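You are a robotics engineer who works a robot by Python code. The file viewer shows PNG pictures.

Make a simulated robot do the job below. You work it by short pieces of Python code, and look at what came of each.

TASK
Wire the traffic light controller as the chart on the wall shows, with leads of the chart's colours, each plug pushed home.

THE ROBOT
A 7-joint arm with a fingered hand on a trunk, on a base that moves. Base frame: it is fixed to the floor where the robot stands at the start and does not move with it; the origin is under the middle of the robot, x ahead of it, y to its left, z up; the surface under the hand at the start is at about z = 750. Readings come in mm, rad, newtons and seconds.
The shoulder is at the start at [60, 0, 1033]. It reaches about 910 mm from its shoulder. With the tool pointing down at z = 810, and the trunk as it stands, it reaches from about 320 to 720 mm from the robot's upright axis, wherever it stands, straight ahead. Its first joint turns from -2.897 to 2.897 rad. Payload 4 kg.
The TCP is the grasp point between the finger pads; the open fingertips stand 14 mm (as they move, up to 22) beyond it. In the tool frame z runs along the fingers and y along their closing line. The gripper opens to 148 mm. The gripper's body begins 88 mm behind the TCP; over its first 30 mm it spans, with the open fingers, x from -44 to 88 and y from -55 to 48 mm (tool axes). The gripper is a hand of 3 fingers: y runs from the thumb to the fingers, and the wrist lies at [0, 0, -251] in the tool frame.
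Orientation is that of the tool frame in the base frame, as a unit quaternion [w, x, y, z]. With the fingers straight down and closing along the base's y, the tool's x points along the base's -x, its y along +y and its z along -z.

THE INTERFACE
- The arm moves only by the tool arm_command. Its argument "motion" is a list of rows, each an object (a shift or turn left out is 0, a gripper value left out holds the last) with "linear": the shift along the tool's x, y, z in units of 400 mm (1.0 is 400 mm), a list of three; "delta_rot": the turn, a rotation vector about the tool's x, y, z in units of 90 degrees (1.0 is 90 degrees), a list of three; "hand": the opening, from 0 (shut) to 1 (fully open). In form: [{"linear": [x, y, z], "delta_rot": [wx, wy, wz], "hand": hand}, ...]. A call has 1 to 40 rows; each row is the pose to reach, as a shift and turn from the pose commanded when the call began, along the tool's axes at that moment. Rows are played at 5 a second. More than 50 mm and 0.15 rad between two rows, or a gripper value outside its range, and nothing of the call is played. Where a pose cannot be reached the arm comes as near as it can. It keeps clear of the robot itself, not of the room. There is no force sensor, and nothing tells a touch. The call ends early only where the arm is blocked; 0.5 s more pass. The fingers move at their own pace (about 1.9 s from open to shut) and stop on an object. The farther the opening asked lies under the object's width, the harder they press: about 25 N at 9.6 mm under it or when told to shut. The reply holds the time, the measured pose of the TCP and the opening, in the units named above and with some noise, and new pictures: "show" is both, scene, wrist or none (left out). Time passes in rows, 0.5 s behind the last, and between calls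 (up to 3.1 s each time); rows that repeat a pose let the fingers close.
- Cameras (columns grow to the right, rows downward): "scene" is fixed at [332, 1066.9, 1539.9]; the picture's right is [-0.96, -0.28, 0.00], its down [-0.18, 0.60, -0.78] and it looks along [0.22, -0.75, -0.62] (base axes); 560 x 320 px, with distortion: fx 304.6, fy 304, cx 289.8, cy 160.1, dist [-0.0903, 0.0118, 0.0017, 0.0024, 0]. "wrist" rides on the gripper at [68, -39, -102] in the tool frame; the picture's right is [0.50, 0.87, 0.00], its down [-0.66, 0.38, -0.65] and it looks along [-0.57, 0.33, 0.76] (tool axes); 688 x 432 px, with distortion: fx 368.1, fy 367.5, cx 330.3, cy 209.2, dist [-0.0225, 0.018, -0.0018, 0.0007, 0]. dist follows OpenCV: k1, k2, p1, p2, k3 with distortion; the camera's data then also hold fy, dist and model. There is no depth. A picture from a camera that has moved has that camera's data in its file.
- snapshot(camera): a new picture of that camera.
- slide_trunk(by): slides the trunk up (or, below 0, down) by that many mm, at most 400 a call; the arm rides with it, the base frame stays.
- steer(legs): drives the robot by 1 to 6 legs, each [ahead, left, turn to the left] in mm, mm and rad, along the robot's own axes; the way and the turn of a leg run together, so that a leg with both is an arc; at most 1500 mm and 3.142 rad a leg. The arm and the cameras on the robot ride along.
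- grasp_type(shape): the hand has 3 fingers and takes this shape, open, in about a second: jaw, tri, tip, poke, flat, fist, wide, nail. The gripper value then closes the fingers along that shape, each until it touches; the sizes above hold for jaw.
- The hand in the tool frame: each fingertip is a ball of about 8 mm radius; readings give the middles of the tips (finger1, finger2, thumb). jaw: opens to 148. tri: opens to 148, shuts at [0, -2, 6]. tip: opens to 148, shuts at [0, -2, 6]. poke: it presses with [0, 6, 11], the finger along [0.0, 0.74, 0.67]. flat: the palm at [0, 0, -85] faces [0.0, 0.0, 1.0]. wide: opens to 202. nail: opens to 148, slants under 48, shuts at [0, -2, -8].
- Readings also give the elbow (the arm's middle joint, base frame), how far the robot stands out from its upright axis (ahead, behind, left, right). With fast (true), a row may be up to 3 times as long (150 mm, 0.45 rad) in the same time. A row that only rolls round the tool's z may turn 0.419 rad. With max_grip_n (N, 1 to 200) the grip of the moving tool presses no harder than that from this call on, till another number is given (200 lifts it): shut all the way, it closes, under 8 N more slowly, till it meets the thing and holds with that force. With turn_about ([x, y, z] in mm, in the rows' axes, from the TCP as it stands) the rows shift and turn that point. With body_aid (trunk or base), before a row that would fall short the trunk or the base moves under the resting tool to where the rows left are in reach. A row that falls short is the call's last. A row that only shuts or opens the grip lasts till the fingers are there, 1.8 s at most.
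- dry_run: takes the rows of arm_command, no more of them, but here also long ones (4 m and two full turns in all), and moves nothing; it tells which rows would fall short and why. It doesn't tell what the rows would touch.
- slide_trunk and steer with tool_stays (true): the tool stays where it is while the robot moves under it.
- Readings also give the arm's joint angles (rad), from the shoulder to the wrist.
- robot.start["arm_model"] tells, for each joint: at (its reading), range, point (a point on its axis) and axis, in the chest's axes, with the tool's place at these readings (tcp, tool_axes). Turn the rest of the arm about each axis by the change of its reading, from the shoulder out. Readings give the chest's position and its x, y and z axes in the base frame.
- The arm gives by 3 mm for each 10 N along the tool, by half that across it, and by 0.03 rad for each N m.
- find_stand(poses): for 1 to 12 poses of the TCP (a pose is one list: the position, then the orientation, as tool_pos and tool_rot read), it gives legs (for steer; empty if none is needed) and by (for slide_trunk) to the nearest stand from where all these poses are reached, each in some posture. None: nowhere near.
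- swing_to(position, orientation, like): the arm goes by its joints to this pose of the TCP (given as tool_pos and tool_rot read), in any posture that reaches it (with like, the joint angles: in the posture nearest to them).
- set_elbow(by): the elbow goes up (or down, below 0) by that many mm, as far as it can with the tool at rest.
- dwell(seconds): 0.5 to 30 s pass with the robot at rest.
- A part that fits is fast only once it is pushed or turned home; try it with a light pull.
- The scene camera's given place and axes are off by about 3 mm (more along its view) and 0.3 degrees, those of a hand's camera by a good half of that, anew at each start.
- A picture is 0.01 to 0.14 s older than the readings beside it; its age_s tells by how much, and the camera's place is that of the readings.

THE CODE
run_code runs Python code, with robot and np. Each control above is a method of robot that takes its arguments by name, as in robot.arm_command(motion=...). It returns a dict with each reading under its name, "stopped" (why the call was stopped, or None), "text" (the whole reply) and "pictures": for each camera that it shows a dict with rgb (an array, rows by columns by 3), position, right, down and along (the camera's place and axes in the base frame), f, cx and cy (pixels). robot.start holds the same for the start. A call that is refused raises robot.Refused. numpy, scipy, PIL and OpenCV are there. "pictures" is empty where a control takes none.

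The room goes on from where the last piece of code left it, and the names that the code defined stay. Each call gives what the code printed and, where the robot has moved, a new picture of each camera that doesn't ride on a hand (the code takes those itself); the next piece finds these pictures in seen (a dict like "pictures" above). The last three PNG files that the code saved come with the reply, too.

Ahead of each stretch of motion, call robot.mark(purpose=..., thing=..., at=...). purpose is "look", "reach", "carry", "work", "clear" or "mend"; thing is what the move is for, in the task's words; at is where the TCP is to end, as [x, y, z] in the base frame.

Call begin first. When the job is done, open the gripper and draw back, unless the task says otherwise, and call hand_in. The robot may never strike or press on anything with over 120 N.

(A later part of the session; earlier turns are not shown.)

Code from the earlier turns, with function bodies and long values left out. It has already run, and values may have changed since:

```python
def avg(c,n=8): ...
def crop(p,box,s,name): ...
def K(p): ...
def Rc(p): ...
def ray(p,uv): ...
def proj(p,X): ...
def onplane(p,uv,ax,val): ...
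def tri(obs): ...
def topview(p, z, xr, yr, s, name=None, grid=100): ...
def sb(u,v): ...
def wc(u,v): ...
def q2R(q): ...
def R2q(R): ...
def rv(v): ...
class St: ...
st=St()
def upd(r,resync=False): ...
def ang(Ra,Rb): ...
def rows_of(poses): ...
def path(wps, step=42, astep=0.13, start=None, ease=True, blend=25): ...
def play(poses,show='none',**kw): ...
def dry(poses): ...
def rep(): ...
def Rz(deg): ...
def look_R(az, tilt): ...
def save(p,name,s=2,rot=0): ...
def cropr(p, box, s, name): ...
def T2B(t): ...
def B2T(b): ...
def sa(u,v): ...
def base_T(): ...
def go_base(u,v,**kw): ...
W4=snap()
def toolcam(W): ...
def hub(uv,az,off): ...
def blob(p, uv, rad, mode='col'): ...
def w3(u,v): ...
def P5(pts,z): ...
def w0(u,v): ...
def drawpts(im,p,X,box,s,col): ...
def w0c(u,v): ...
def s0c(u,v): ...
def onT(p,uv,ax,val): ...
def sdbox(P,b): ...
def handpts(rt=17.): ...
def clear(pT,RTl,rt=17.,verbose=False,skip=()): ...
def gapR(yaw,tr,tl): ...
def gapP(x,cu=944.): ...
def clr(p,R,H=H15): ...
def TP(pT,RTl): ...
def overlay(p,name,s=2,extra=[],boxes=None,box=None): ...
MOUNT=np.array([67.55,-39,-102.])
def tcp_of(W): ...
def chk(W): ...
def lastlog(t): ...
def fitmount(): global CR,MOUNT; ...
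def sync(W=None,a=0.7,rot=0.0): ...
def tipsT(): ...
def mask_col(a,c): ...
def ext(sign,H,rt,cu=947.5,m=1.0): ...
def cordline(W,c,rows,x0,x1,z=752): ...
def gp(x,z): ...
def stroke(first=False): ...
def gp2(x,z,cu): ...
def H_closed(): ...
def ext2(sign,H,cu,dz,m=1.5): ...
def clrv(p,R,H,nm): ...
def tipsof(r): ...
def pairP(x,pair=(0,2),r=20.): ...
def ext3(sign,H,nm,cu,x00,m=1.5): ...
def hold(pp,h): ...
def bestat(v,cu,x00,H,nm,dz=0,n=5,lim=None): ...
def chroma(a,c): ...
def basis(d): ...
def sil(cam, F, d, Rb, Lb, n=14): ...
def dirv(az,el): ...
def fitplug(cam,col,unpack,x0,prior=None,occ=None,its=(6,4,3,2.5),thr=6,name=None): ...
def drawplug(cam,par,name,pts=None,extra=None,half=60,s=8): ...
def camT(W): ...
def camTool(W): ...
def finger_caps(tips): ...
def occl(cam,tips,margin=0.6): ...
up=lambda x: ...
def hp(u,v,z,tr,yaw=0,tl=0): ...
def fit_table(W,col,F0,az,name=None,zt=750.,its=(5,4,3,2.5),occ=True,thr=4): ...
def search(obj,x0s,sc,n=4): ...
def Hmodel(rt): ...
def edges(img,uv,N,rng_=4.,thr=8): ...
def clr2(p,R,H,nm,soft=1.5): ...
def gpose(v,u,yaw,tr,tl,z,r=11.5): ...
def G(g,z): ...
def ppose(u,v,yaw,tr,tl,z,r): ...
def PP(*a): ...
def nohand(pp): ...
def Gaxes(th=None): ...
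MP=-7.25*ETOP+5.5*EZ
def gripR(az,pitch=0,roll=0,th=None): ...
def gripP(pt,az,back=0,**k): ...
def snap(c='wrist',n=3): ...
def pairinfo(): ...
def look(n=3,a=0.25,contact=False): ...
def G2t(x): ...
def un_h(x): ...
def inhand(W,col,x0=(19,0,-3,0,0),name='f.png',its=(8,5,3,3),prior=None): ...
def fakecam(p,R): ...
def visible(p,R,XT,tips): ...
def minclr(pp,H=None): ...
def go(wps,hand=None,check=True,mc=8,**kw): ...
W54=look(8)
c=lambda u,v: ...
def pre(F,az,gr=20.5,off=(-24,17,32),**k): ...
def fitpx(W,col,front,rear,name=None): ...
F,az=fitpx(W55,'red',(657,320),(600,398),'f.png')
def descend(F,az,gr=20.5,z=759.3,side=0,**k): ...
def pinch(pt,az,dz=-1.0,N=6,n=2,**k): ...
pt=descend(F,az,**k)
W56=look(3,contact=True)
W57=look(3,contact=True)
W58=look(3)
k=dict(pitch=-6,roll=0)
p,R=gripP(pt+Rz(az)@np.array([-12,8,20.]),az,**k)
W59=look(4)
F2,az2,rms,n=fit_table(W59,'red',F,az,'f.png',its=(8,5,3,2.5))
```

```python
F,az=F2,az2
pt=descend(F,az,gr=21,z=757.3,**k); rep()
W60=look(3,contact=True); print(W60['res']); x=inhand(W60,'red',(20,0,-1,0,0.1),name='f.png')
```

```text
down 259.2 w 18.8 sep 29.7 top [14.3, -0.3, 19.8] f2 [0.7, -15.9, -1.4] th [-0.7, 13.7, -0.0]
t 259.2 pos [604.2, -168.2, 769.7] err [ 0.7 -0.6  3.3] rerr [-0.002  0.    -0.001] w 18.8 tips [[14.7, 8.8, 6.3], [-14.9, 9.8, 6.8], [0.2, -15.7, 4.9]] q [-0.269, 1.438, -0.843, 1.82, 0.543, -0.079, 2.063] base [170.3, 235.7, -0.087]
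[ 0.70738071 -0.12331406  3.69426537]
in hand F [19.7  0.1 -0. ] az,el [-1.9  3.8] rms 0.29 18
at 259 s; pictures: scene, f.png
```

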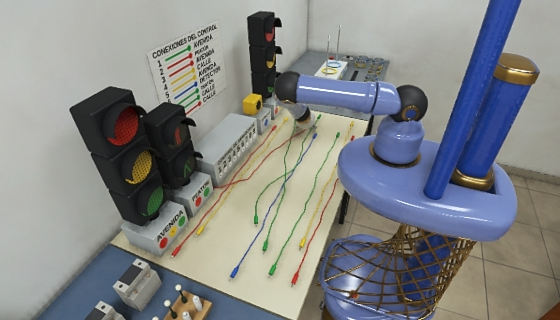

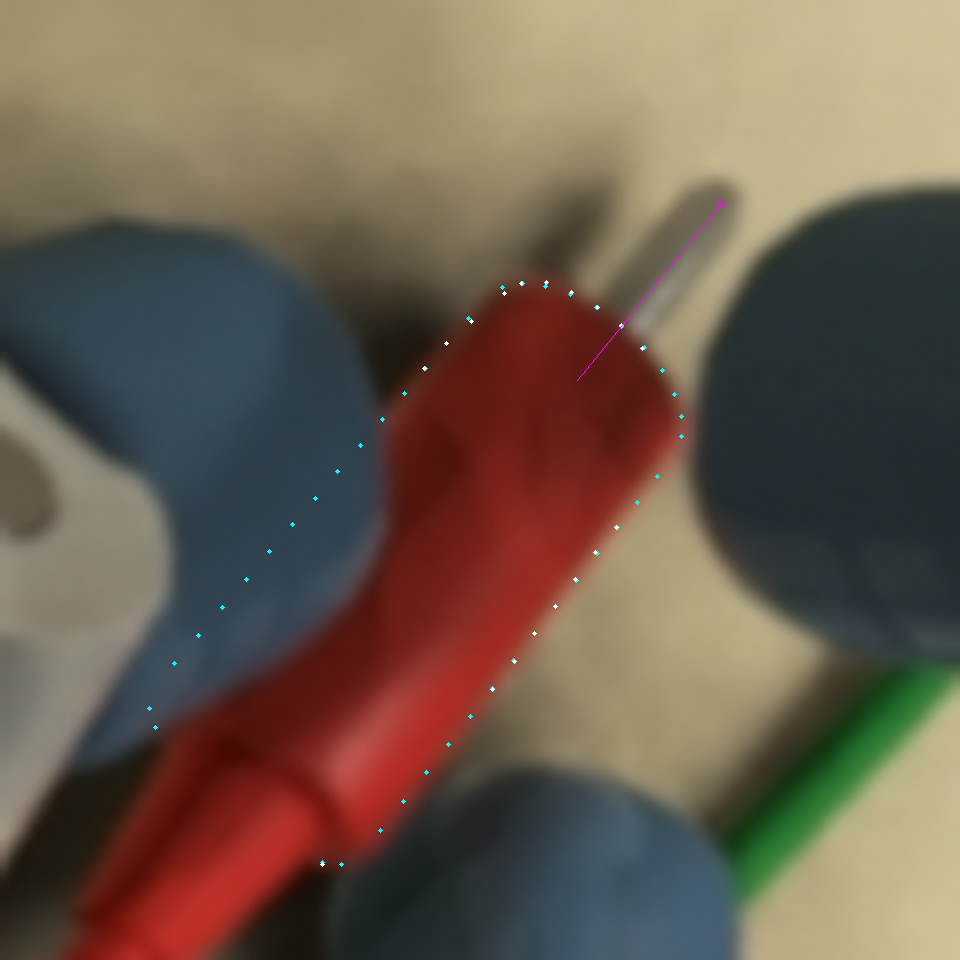

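```python
pinch(pt,az,dz=1.2,N=4,n=2,**k); rep()
W61=look(3,contact=True); print(W61['res']); crop(W61,(250,100,410,250),5,'c0.png')
```

```text
shut 260.1 w 9.7 sep 25.1 top [9.2, 0.2, 11.0] f2 [-0.7, -13.7, 0.9] th [-0.3, 11.4, 1.4]
t 260.1 pos [603.1, -167.7, 767.8] err [-0.4 -0.1  0.2] rerr [-0.     0.002 -0.001] w 9.7 tips [[6.2, 3.3, 7.0], [-12.8, 8.4, 4.4], [0.3, -13.0, 4.5]] q [-0.267, 1.44, -0.843, 1.82, 0.543, -0.077, 2.063] base [170.3, 235.7, -0.087]
[ 0.18892141 -0.12576584  0.55405015]
at 260 s; pictures: scene, c0.png
```

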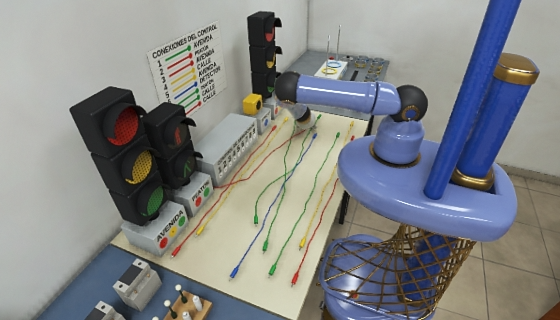

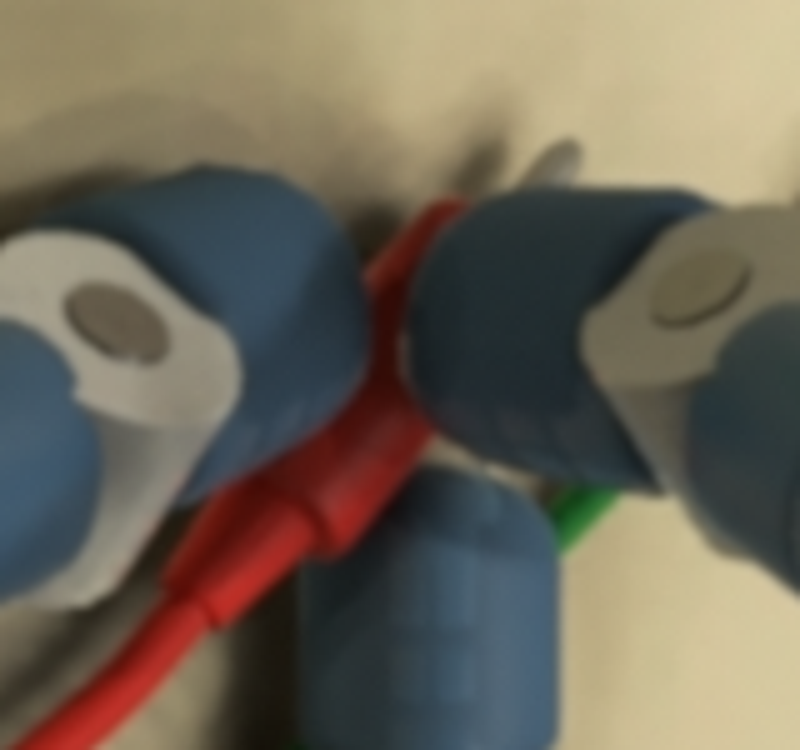

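```python
p,R=gripP(pt+[0,3,27],az-3,**k)
robot.mark(purpose='carry',thing='red lead',at=p.round().tolist())
play(nohand(path([(p,R)],step=10)))
print(st.r['time_s'],pairinfo()); rep()
W62=look(3); crop(W62,(250,100,410,250),5,'c.png')
```

```text
261.4 w 0.0 sep 16.1 top [8.3, -0.3, 10.7] f2 [2.0, -8.5, 0.2] th [2.6, 7.4, 2.4]
t 261.4 pos [602.0, -165.2, 795.2] err [-1.8 -0.5  1.8] rerr [0.001 0.    0.004] w 0.0 tips [[5.2, 3.4, 6.4], [-9.4, 4.4, 7.0], [0.4, -8.3, 6.3]] q [-0.305, 1.4, -0.894, 1.84, 0.559, 0.007, 2.061] base [170.3, 235.7, -0.087]
at 261 s; pictures: scene, c.png
```

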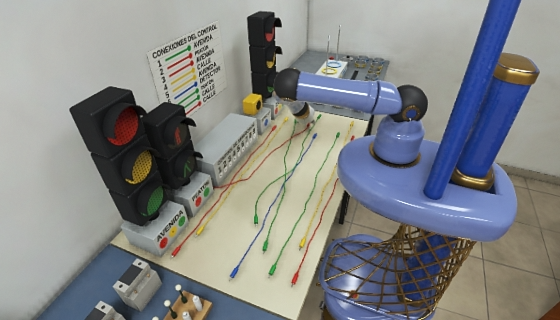

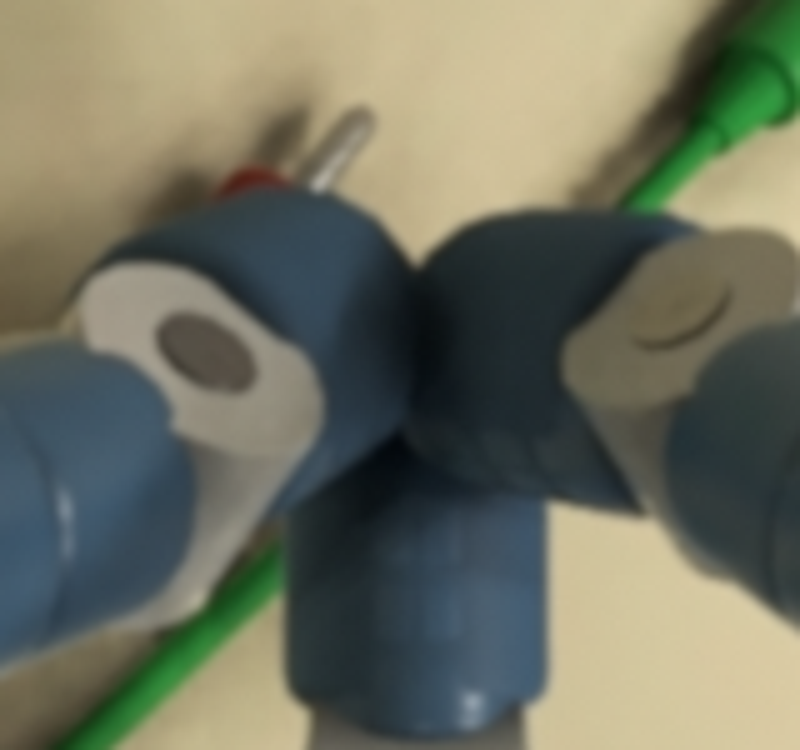

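```python
crop(W4,(20,100,660,330),2.2,'a.png'); crop(W54,(20,100,660,330),2.2,'b.png')
```

```text
at 261 s; pictures: a.png, b.png
```

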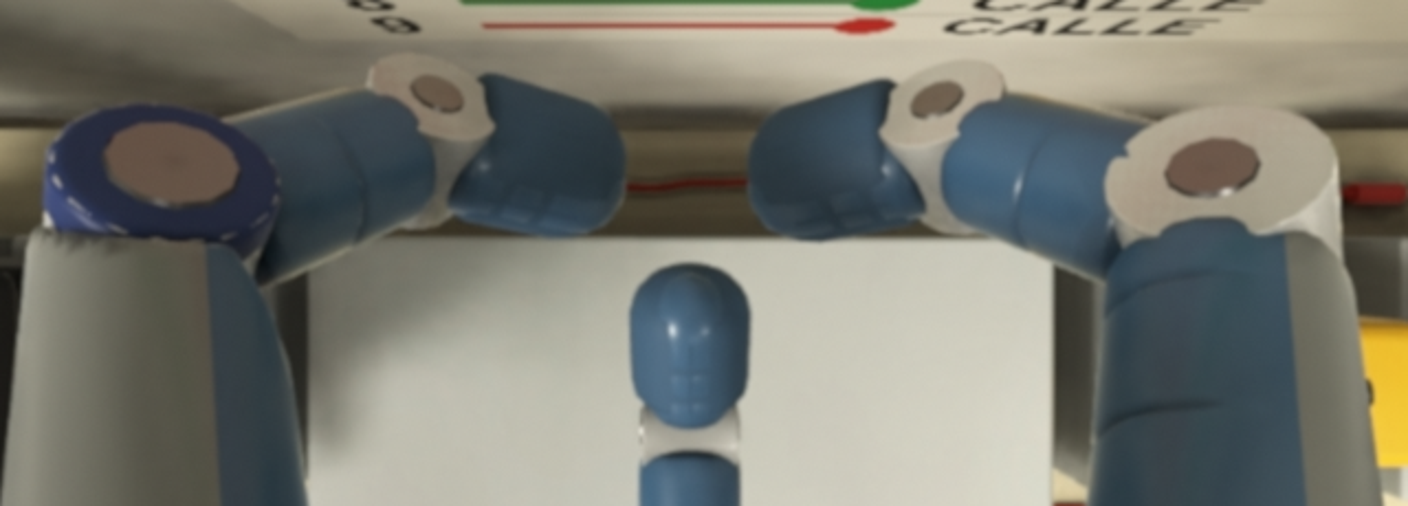

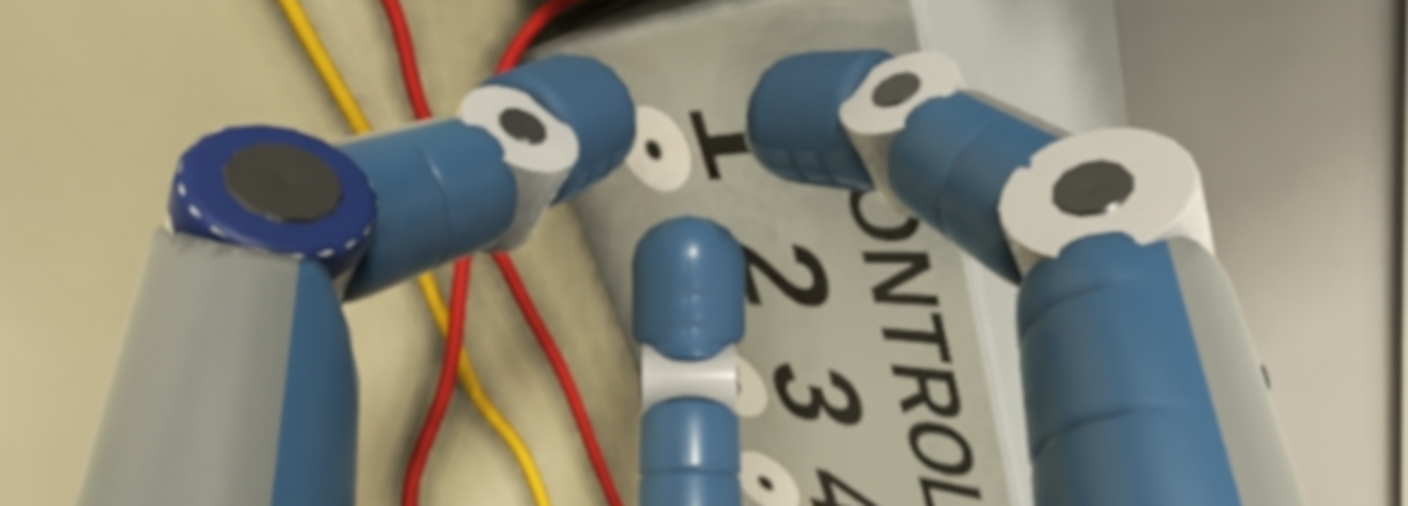

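```python
ct=camTool(W54)
def hub(uv,azd,off):
    uv=(20+(uv[0]+.5)/2.2-.5,100+(uv[1]+.5)/2.2-.5)
    e=np.array([np.cos(np.radians(azd)),np.sin(np.radians(azd)),0]); n=np.array([-e[1],e[0],0]); o=ct['position']
    if n@o<0: n=-n
    d=ray(ct,uv)[0]; X=o+d*(off-n@o)/(n@d); return round(X@e,1),round(X[2],1)
for nm,pts in (('nail',[(437,93),(173,162),(937,100),(1213,167)]),('jaw',[(523,126),(283,182),(896,90),(1093,188)])):
    print(nm,'th DIP',hub(pts[0],-90,8),'PIP',hub(pts[1],-90,10.5),'f1 DIP',hub(pts[2],30,8),'PIP',hub(pts[3],30,10))
for W,t in ((W4,[[15.9, 9.0, -9.1], [-16.2, 8.7, -9.0], [-0.1, -19.7, -9.1]]),(W54,W54['tips'])):
    uv=proj(ct,t); D=np.linalg.norm(np.array(t)-MOUNT,axis=1)
    print(((uv+.5-[20,100])*2.2).round(),(8/D*368*2.2).round())
```

```text
nail th DIP (np.float64(40.2), np.float64(-15.5)) PIP (np.float64(57.4), np.float64(-45.3)) f1 DIP (np.float64(39.2), np.float64(-16.3)) PIP (np.float64(57.3), np.float64(-45.3))
jaw th DIP (np.float64(29.1), np.float64(-14.2)) PIP (np.float64(49.1), np.float64(-42.6)) f1 DIP (np.float64(35.2), np.float64(-10.5)) PIP (np.float64(48.4), np.float64(-42.4))
[[800. 180.]
 [685. 315.]
 [568. 177.]] [56. 49. 56.]
[[792. 119.]
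 [686. 256.]
 [586. 117.]] [50. 45. 51.]
at 261 s; pictures: none, as the robot has not moved
```

```python
robot.mark(purpose='mend',thing='plug of the red lead',at=gripP(F,az)[0].round().tolist())
p,R=gripP(pt+Rz(az)@np.array([-8,5,18.]),az,**k)
play([(p,R,20/148)]*3,max_grip_n=200); print(pairinfo())
W63=look(4)
F,az,rms,n=fit_table(W63,'red',F,az,None,its=(8,5,3,2.5)); print(F,az,rms,n,W63['res'])
d=dirv(np.radians(az),0); l=np.array([-d[1],d[0],0]); pt=F-19*d; pt[2]=761.3
pp=path([gripP(pt+[0,0,12],az,**k),gripP(pt,az,**k)],step=14,blend=3)
pp+=path([gripP(pt+19*l,az,pitch=-2)],start=pp[-1][:2],step=6,ease=False)
play(nohand(pp)); print(pairinfo()); rep()
W64=look(3,contact=True); print(W64['res']); save(W64,'w.png',1.5)
F3,az3,rms,n=fit_table(W64,'red',F+16*l,az,'f.png',its=(12,8,5,3,2.5)); print(F3,az3,rms,n)
```

```text
w 19.0 sep 31.0 top [13.6, 0.4, 20.5] f2 [-1.2, -15.3, -0.9] th [-0.3, 15.7, -1.7]
[ 616.25022578 -136.52062238  755.95      ] -82.78685187604184 0.22555256817123212 30 [ 0.03404982  0.05197474 -0.04633048]
w 19.4 sep 30.7 top [14.0, -0.6, 20.2] f2 [0.3, -16.1, -0.7] th [0.3, 14.6, -1.9]
t 264.2 pos [620.3, -168.5, 769.7] err [-0.3  0.2 -0.7] rerr [ 0.001  0.006 -0.003] w 19.4 tips [[14.7, 9.2, 5.8], [-14.7, 10.1, 6.1], [-0.2, -17.0, 6.8]] q [-0.361, 1.564, -0.941, 1.751, 0.641, 0.021, 2.107] base [170.3, 235.7, -0.087]
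[-0.41187821  0.34056563 -0.0380832 ]
[ 632.72644054 -135.89594125  755.95      ] -79.60190356793136 0.3106752282098889 23
at 264 s; pictures: scene, w.png, f.png
```

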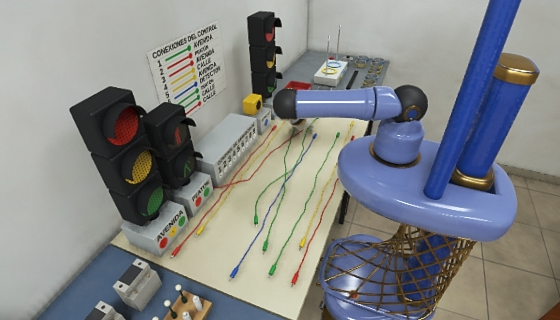

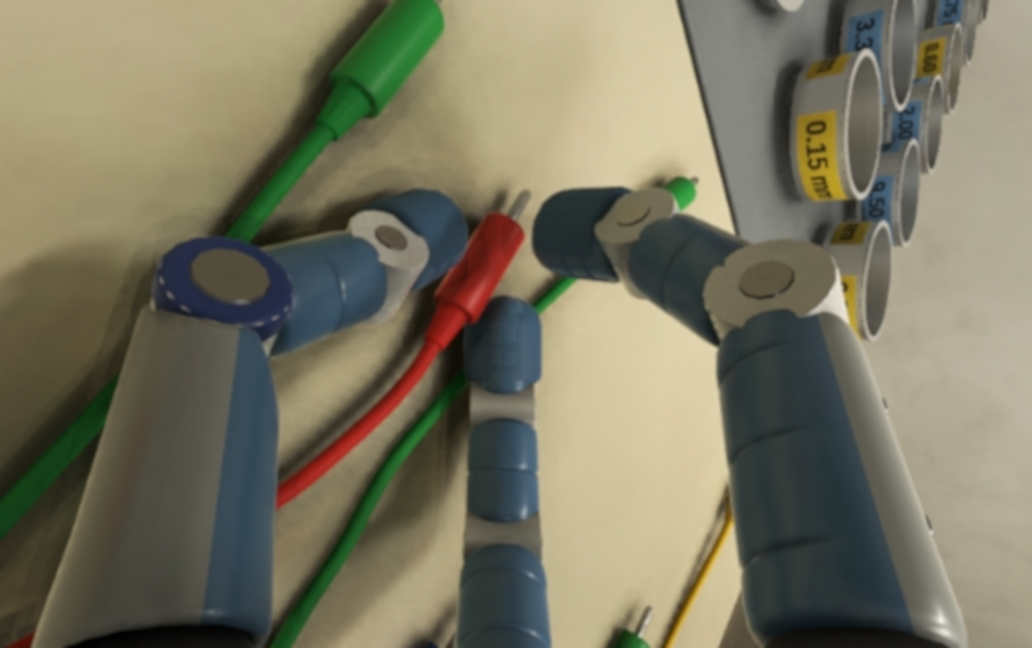

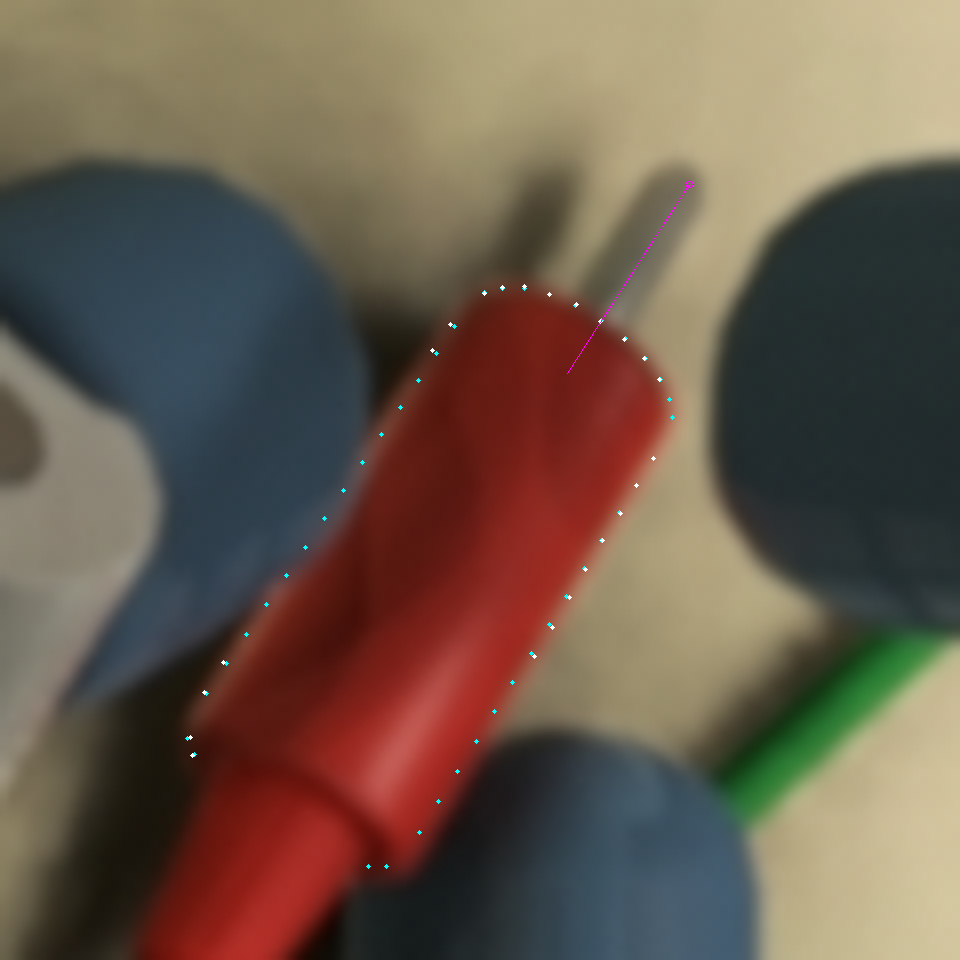

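```python
c15=lambda u,v:((u+.5)/1.5-.5,(v+.5)/1.5-.5)
X=onT(W64,[c15(*q) for q in [(572,281),(542,301),(462,383),(400,455),(350,545)]],2,752.4); print(X.round(1))
p,R=W64['tcp']; P=B2T(p+R@MP); print(P); print(((X-P)@Rz(az)).round(1))
t=np.array(st.r['fingertips'])[1]; e=np.array([np.cos(np.radians(150)),np.sin(np.radians(150)),0])
for q in (t,t+16.5*e+[0,0,-17.2]): print(((B2T(p+R@q)-P)@Rz(az)).round(1))
print((F3-P)@Rz(az))
```

```text
[[ 599.6 -153.8  752.4]
 [ 604.  -138.9  752.4]
 [ 607.7 -101.2  752.4]
 [ 608.4  -76.4  752.4]
 [ 602.8  -54.2  752.4]]
[ 632.45717313 -115.11591909  761.28098705]
[[ 34.3 -37.5  -8.9]
 [ 20.  -31.2  -8.9]
 [-16.9 -22.8  -8.9]
 [-41.5 -19.   -8.9]
 [-64.2 -21.7  -8.9]]
[  0.2 -16.1  -0.6]
[-18.6 -30.3   2.9]
[20.64937674 -2.34202186 -5.33098705]
at 264 s; pictures: none, as the robot has not moved
```

```python
p1=pt+19*l; p1[2]=761.8
pp=path([gripP(p1,az,pitch=-20)],astep=0.12)
pp+=path([gripP(p1+18*l-[0,0,0.5],az,pitch=-20)],start=pp[-1][:2],step=6,ease=False)
p2=p1+15.5*l; p2[2]=761.5
pp+=path([gripP(p2,az+2,pitch=0)],start=pp[-1][:2],astep=0.12)
print(minclr(pp))
play(nohand(pp)); print(pairinfo()); rep()
W65=look(3); print(W65['res']); save(W65,'w.png',1.5)
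F4,az4,rms,n=fit_table(W65,'red',F3+18*l,az3,'f.png',its=(12,8,5,3,2.5)); print(F4,az4,rms,n)
p,R=W65['tcp']; P=B2T(p+R@MP); print((F4-P)@Rz(az+2))
```

```text
58.2
w 19.6 sep 31.1 top [14.0, -0.6, 20.2] f2 [0.0, -14.7, -1.1] th [-0.7, 16.3, -2.3]
t 267.8 pos [636.3, -167.6, 770.8] err [0.3 0.2 0.2] rerr [0.006 0.001 0.003] w 19.6 tips [[14.7, 9.2, 5.8], [-14.4, 8.7, 6.1], [-0.1, -18.9, 6.2]] q [-0.387, 1.6, -0.963, 1.726, 0.651, 0.012, 2.115] base [170.3, 235.7, -0.087]
[ 0.25773111 -0.09255325 -0.11006477]
[ 653.90240246 -134.05207121  755.95      ] -71.76504686239197 0.2792124882561181 26
[21.38305303  2.34469547 -5.51061044]
at 268 s; pictures: scene, w.png, f.png
```

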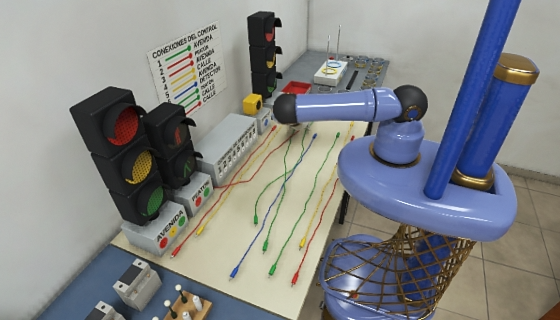

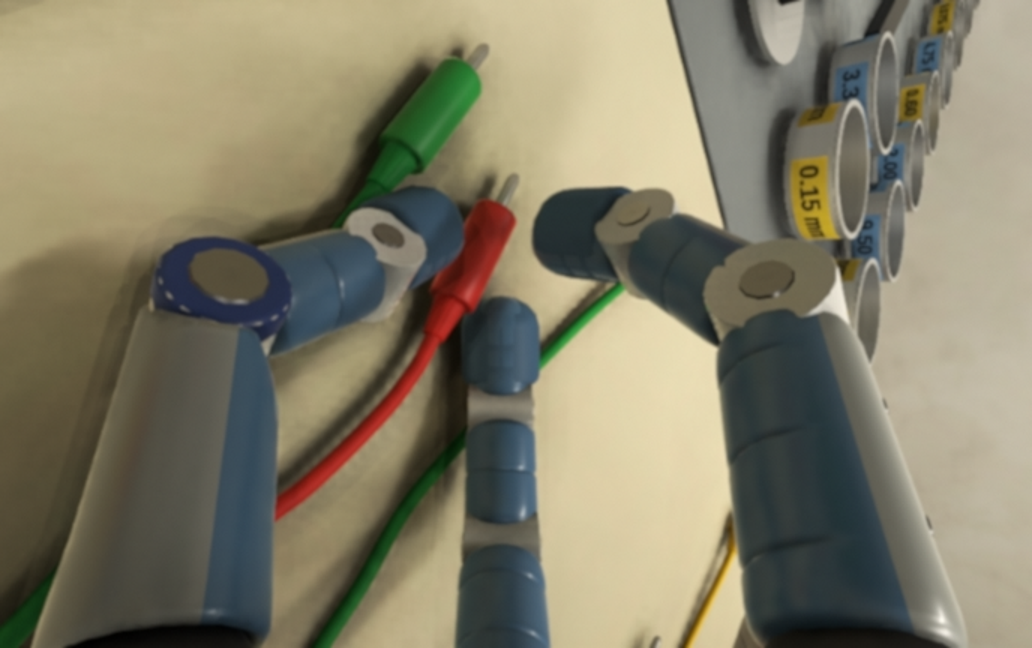

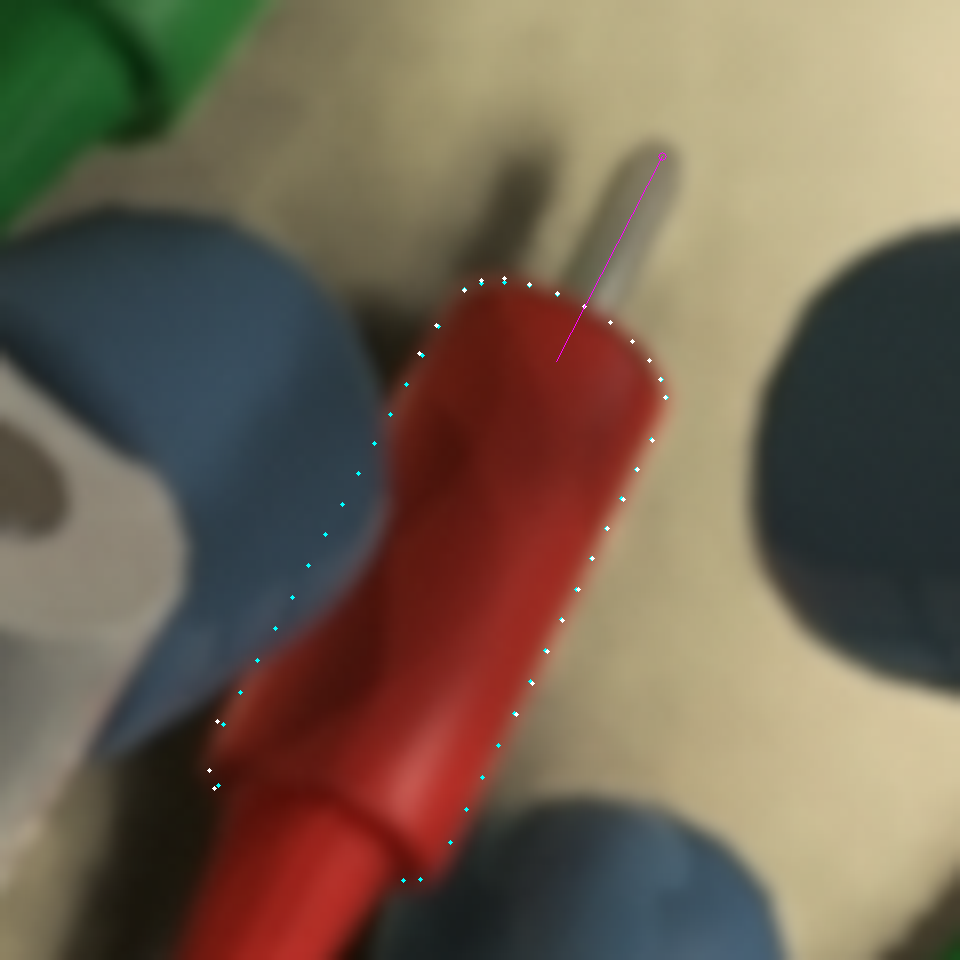

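```python
F,az=F4,az4-1; k={}
d=dirv(np.radians(az4),0); pt=F-20*d; pt[2]=759.2
play(nohand(path([gripP(pt,az)],astep=0.08,step=3))); print(pairinfo()); W=look(2,contact=True); print(W['res'])
pinch(pt,az,dz=-1.0,N=7,n=2); W66=look(3,contact=True); print(W66['res']); crop(W66,(250,100,410,250),5,'c0.png')
```

```text
w 19.1 sep 29.1 top [14.0, -0.6, 20.2] f2 [0.0, -14.7, -1.1] th [-0.4, 14.4, -1.4]
[-0.53021779  1.04566512  1.23272029]
shut 270.2 w 12.1 sep 26.9 top [9.9, 0.3, 12.6] f2 [2.1, -14.0, 1.3] th [0.2, 12.8, 1.0]
[-0.11217729 -0.17138075  0.73772419]
at 270 s; pictures: scene, c0.png
```

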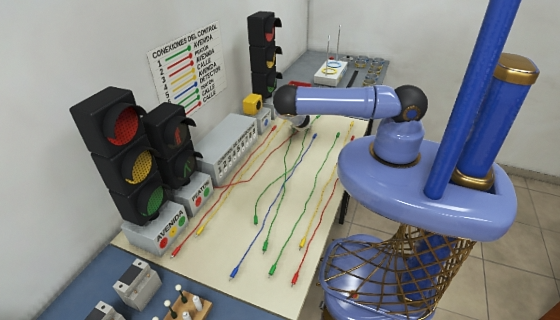

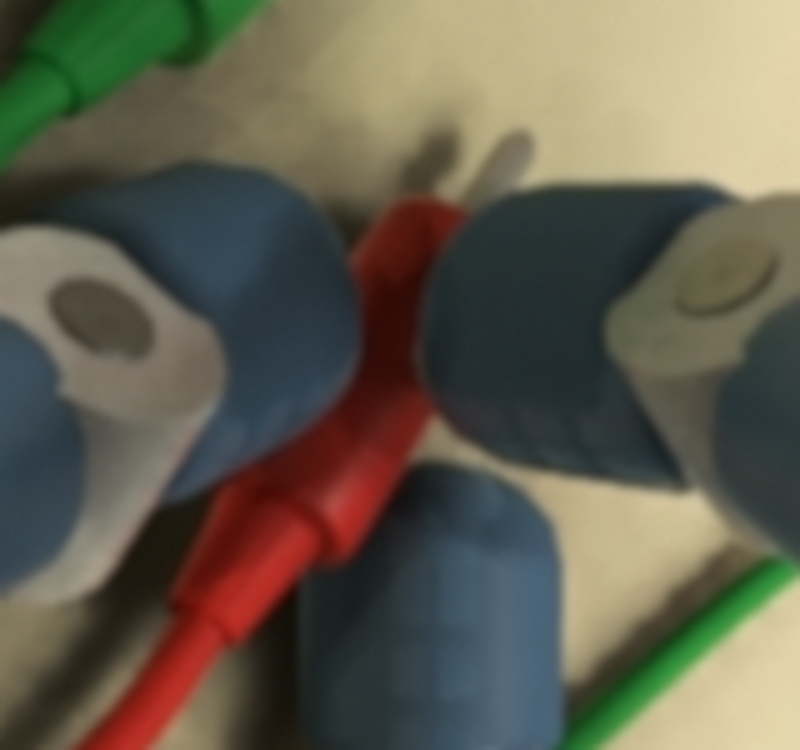

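```python
r=robot.dwell(seconds=0.5); upd(r); print(st.r['time_s'],pairinfo()); W67=look(3,contact=True); print(W67['res']); crop(W67,(250,100,410,250),5,'c0.png')
pp=[gripP(pt+[0,0,h],az)+(None,) for h in (1,4,9,16,23,27)]
robot.mark(purpose='carry',thing='red lead',at=pp[-1][0].round().tolist())
play(pp); print(st.r['time_s'],pairinfo()); rep()
W68=look(3); crop(W68,(250,100,410,250),5,'c.png')
```

```text
270.7 w 9.4 sep 25.3 top [8.0, 0.0, 10.4] f2 [1.4, -12.5, 0.3] th [0.2, 12.8, 1.0]
[ 0.09249481 -0.13610185  0.9613777 ]
272.5 w 0.0 sep 14.5 top [7.6, -1.0, 11.0] f2 [2.6, -7.6, 0.6] th [3.7, 6.8, 1.7]
t 272.5 pos [635.4, -170.0, 795.1] err [ 0.1 -0.6 -0.2] rerr [ 0.  0. -0.] w 0.0 tips [[4.8, 3.9, 5.6], [-8.4, 3.9, 7.3], [0.1, -7.8, 7.6]] q [-0.33, 1.454, -0.885, 1.864, 0.445, -0.229, 2.108] base [170.3, 235.7, -0.087]
at 272 s; pictures: scene, c0.png, c.png
```

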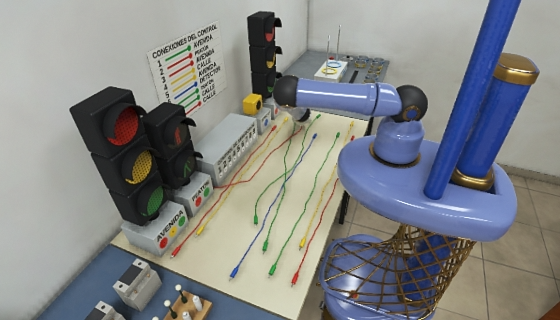

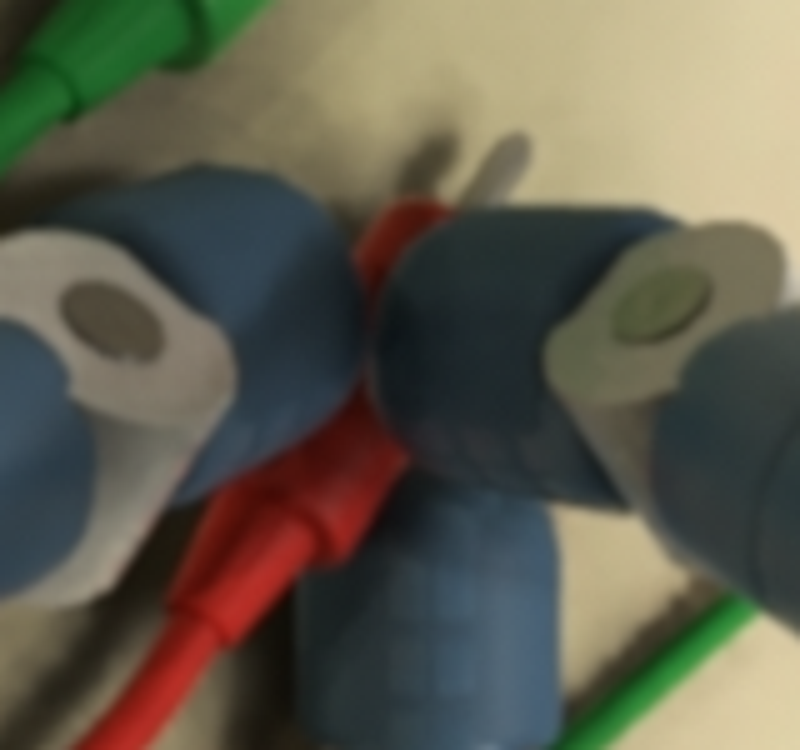

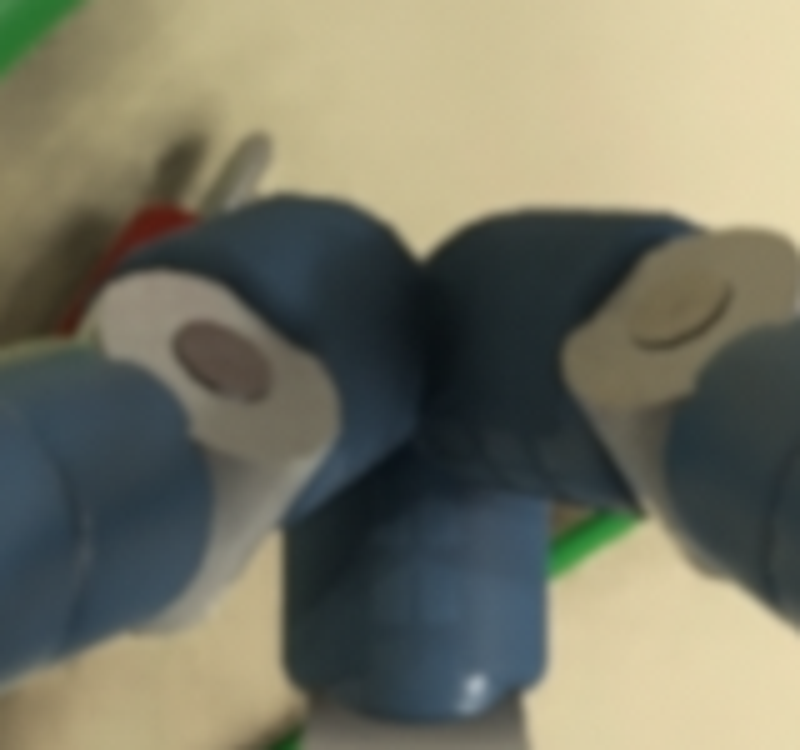

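```python
robot.mark(purpose='mend',thing='plug of the red lead',at=gripP(pt,az)[0].round().tolist())
p,R=gripP(pt+Rz(az)@np.array([-8,5,17.]),az)
play([(p,R,19/148)]*3,max_grip_n=200); print(pairinfo())
W69=look(4)
F,az,rms,n=fit_table(W69,'red',F4,az4,'f.png',its=(8,5,3,2.5)); print(F,az,rms,n,W69['res'])
d=dirv(np.radians(az),0); pt=F-20*d; pt[2]=759.5
play(nohand(path([gripP(pt+[0,0,11],az),gripP(pt,az)],step=12,blend=3))); print(pairinfo()); W=look(2,contact=True); print(W['res'])
p,R=gripP(pt-[0,0,0.8],az); p1,_=gripP(pt-[0,0,0.4],az)
play([(p1,R,14/148),(p,R,9/148),(p,R,9/148)]); print(st.r['time_s'],pairinfo())
W70=look(3,contact=True); print(W70['res']); crop(W70,(250,100,410,250),5,'c0.png')
```

```text
w 18.9 sep 30.2 top [13.9, 0.4, 19.1] f2 [-0.5, -15.6, -1.3] th [-0.9, 14.6, -1.5]
[ 654.84746425 -133.27047448  755.95      ] -66.70861438717945 0.1946064595984839 27 [-1.16409254 -0.33551665  0.20031842]
w 19.5 sep 30.4 top [14.0, 0.1, 20.1] f2 [-0.5, -15.6, -1.3] th [-0.4, 14.7, -0.7]
[0.50645377 1.29616174 0.90494046]
276.0 w 16.0 sep 20.4 top [-0.4, 1.1, 11.7] f2 [1.4, -10.1, 7.2] th [-0.6, 9.9, 3.5]
[-0.14092236  0.64115427 -0.17655112]
at 276 s; pictures: scene, f.png, c0.png
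```

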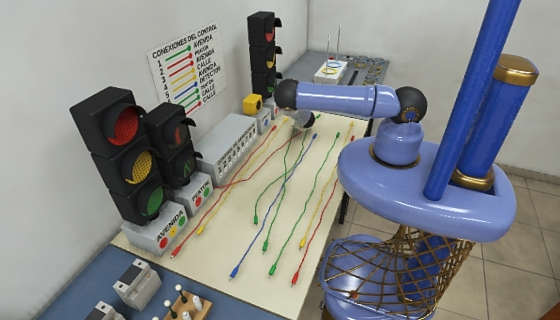

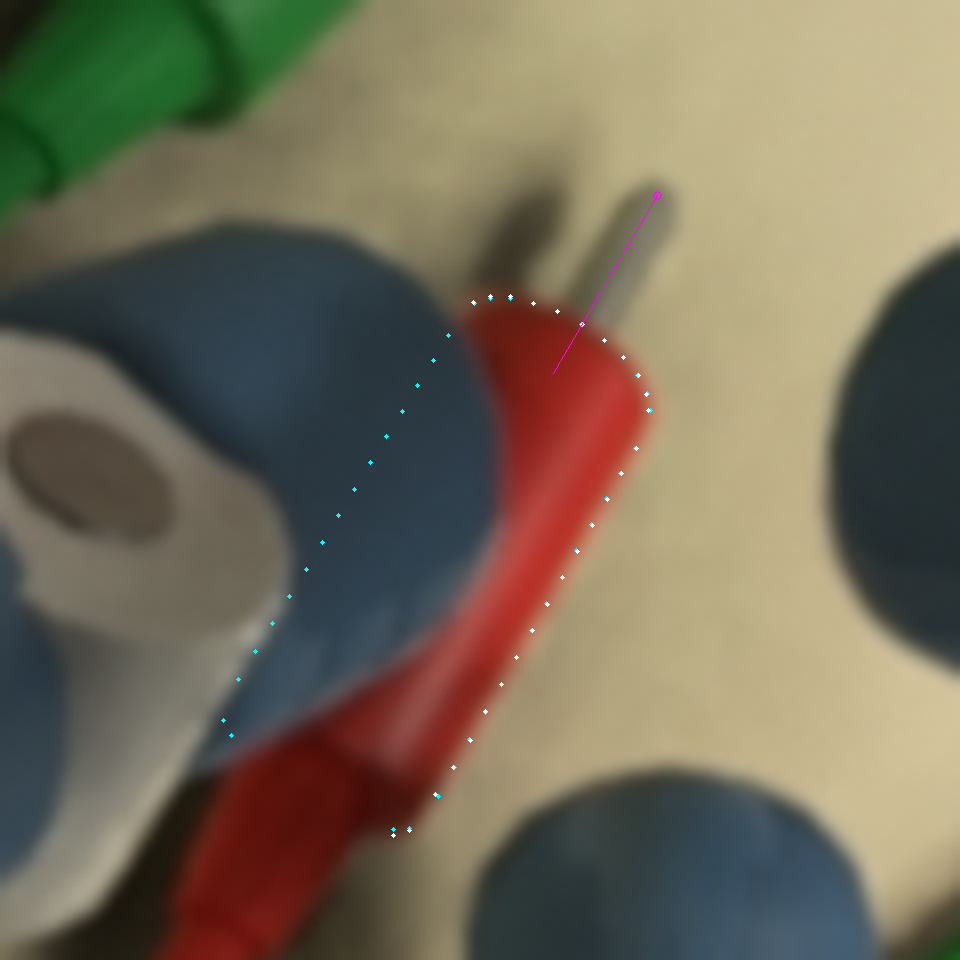

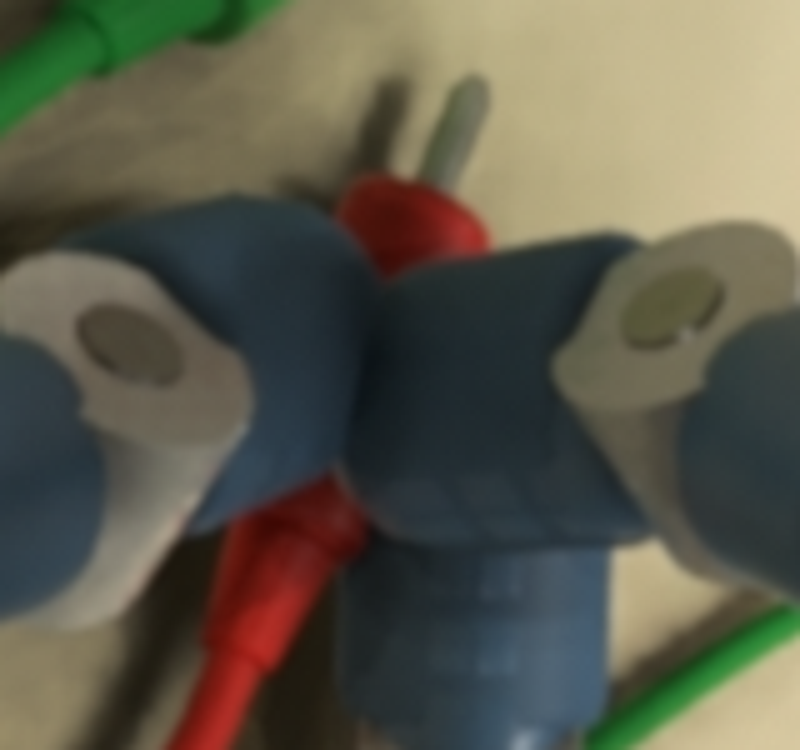

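```python
p,R=gripP(pt+[0,0,2.0],az)
play([(p,R,19/148)]*2); print(pairinfo())
W71=look(4); print(W71['res'])
F,az5,rms,n=fit_table(W71,'red',F+2*d,az+8,'f.png',its=(10,6,4,3,2.5)); print(F,az5,rms,n)
p,R=W71['tcp']; P=B2T(p+R@MP); print(((F-P)@Rz(az)).round(1))
```

```text
w 19.9 sep 29.1 top [11.2, -0.0, 18.5] f2 [0.1, -15.0, -0.1] th [-1.0, 14.1, -0.7]
[ 0.01209405  0.36042359 -0.09704735]
[ 655.08623165 -134.06749024  755.95      ] -58.758518789155616 0.38244612906803177 17
[20.9 -0.1 -5.5]
at 277 s; pictures: scene, f.png
```

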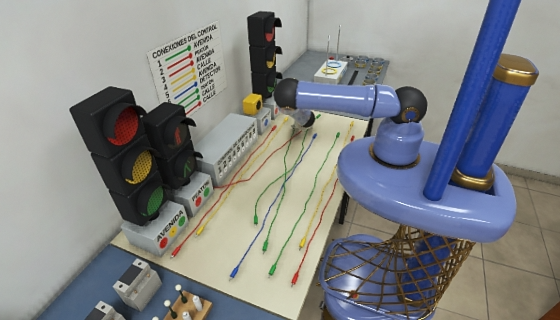

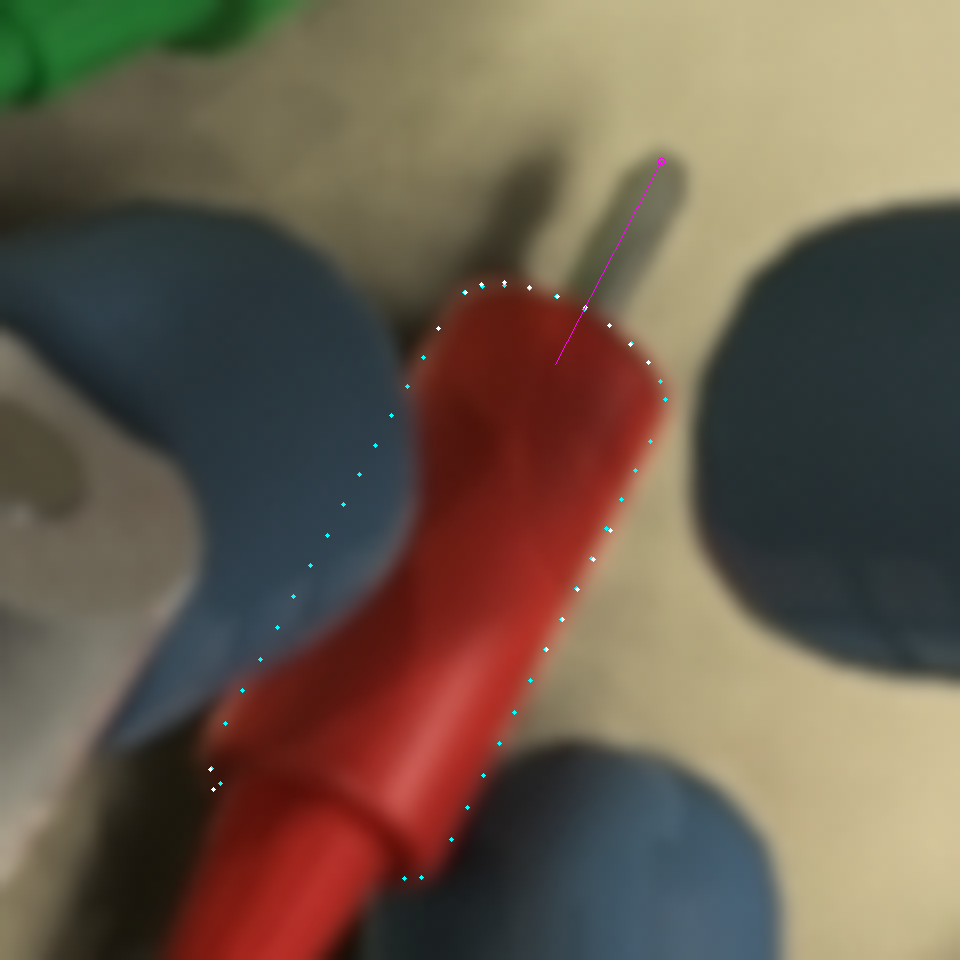

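```python
l=Rz(az)@np.array([0,1.,0]); pt=np.array([*(pt-2.2*l)[:2],760.3]); az=az+6
play(nohand(path([gripP(pt,az)],astep=0.08,step=3))); print(pairinfo()); W=look(2,contact=True); print(W['res'])
p,R=gripP(pt-[0,0,0.6],az)
play([(p,R,9/148)]*4,max_grip_n=6); print(st.r['time_s'],pairinfo())
W72=look(3,contact=True); print(W72['res']); crop(W72,(250,100,410,250),5,'c0.png')
r=robot.dwell(seconds=0.6); upd(r); print(st.r['time_s'],pairinfo()); W73=look(3,contact=True); crop(W73,(250,100,410,250),5,'c.png')
```

```text
w 19.0 sep 28.4 top [13.7, 0.8, 19.7] f2 [-0.3, -14.2, -1.7] th [-1.0, 14.1, -0.7]
[0.2082573  1.41483194 0.79460086]
279.3 w 13.9 sep 22.9 top [8.4, 0.2, 15.6] f2 [1.0, -11.8, 2.4] th [-0.0, 11.0, 1.3]
[ 0.12564394  0.55182445 -0.17058686]
279.9 w 13.9 sep 22.9 top [8.4, 0.2, 15.6] f2 [1.0, -11.8, 2.4] th [-0.0, 11.0, 1.3]
at 280 s; pictures: scene, c0.png, c.png
```

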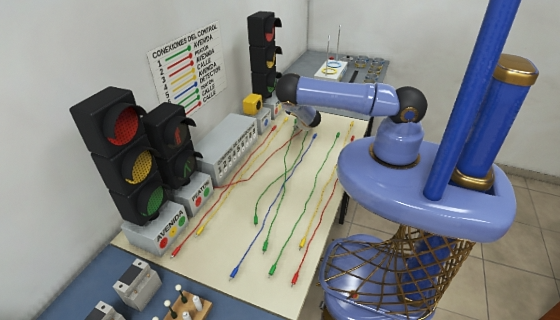

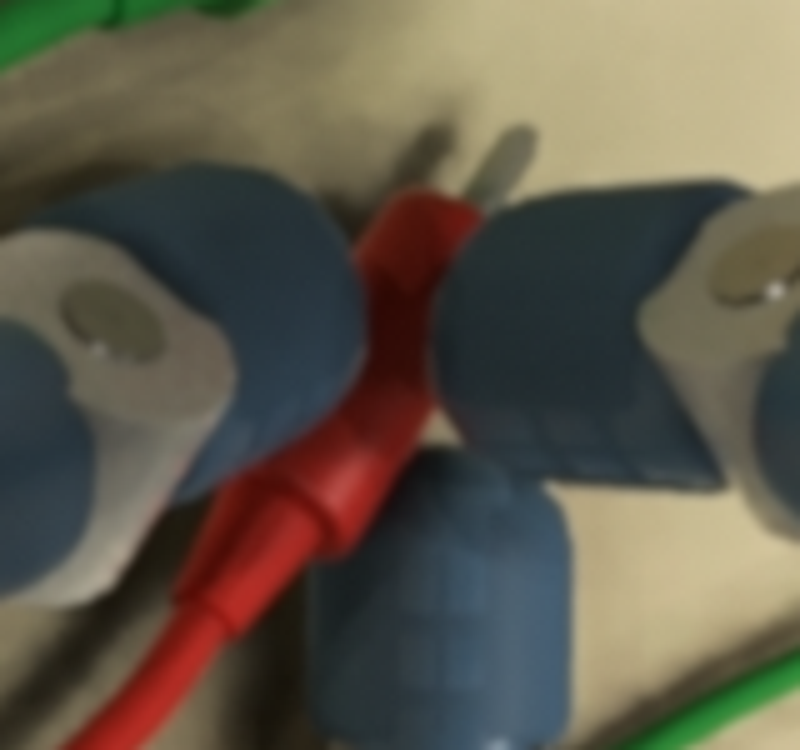

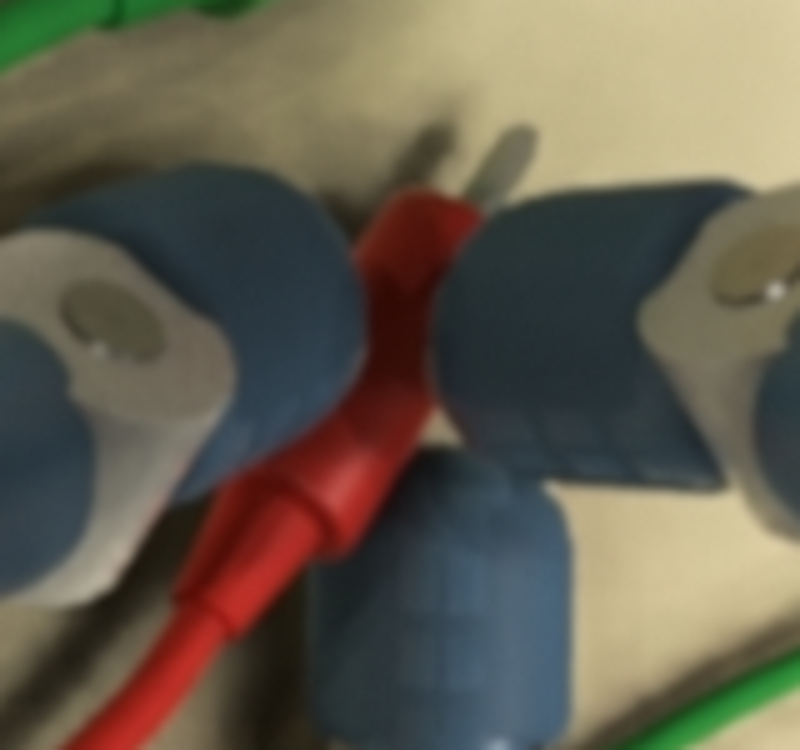

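```python
pp=[gripP(pt+[0,0,h],az)+(None,) for h in (3,9,17,24,27)]
robot.mark(purpose='carry',thing='red lead',at=pp[-1][0].round().tolist())
play(pp); print(st.r['time_s'],pairinfo()); rep()
W74=look(3); crop(W74,(250,100,410,250),5,'c.png')
```

```text
281.2 w 13.9 sep 22.9 top [8.4, 0.2, 15.6] f2 [1.0, -11.8, 2.4] th [-0.0, 11.0, 1.3]
t 281.2 pos [633.1, -170.3, 797.2] err [ 0.6 -0.3  0.8] rerr [ 0.001  0.003 -0.001] w 13.9 tips [[9.1, 5.0, 3.8], [-10.0, 7.9, 5.0], [0.1, -12.6, 4.8]] q [-0.229, 1.37, -0.813, 1.977, 0.223, -0.536, 2.08] base [170.3, 235.7, -0.087]
at 281 s; pictures: scene, c.png
```

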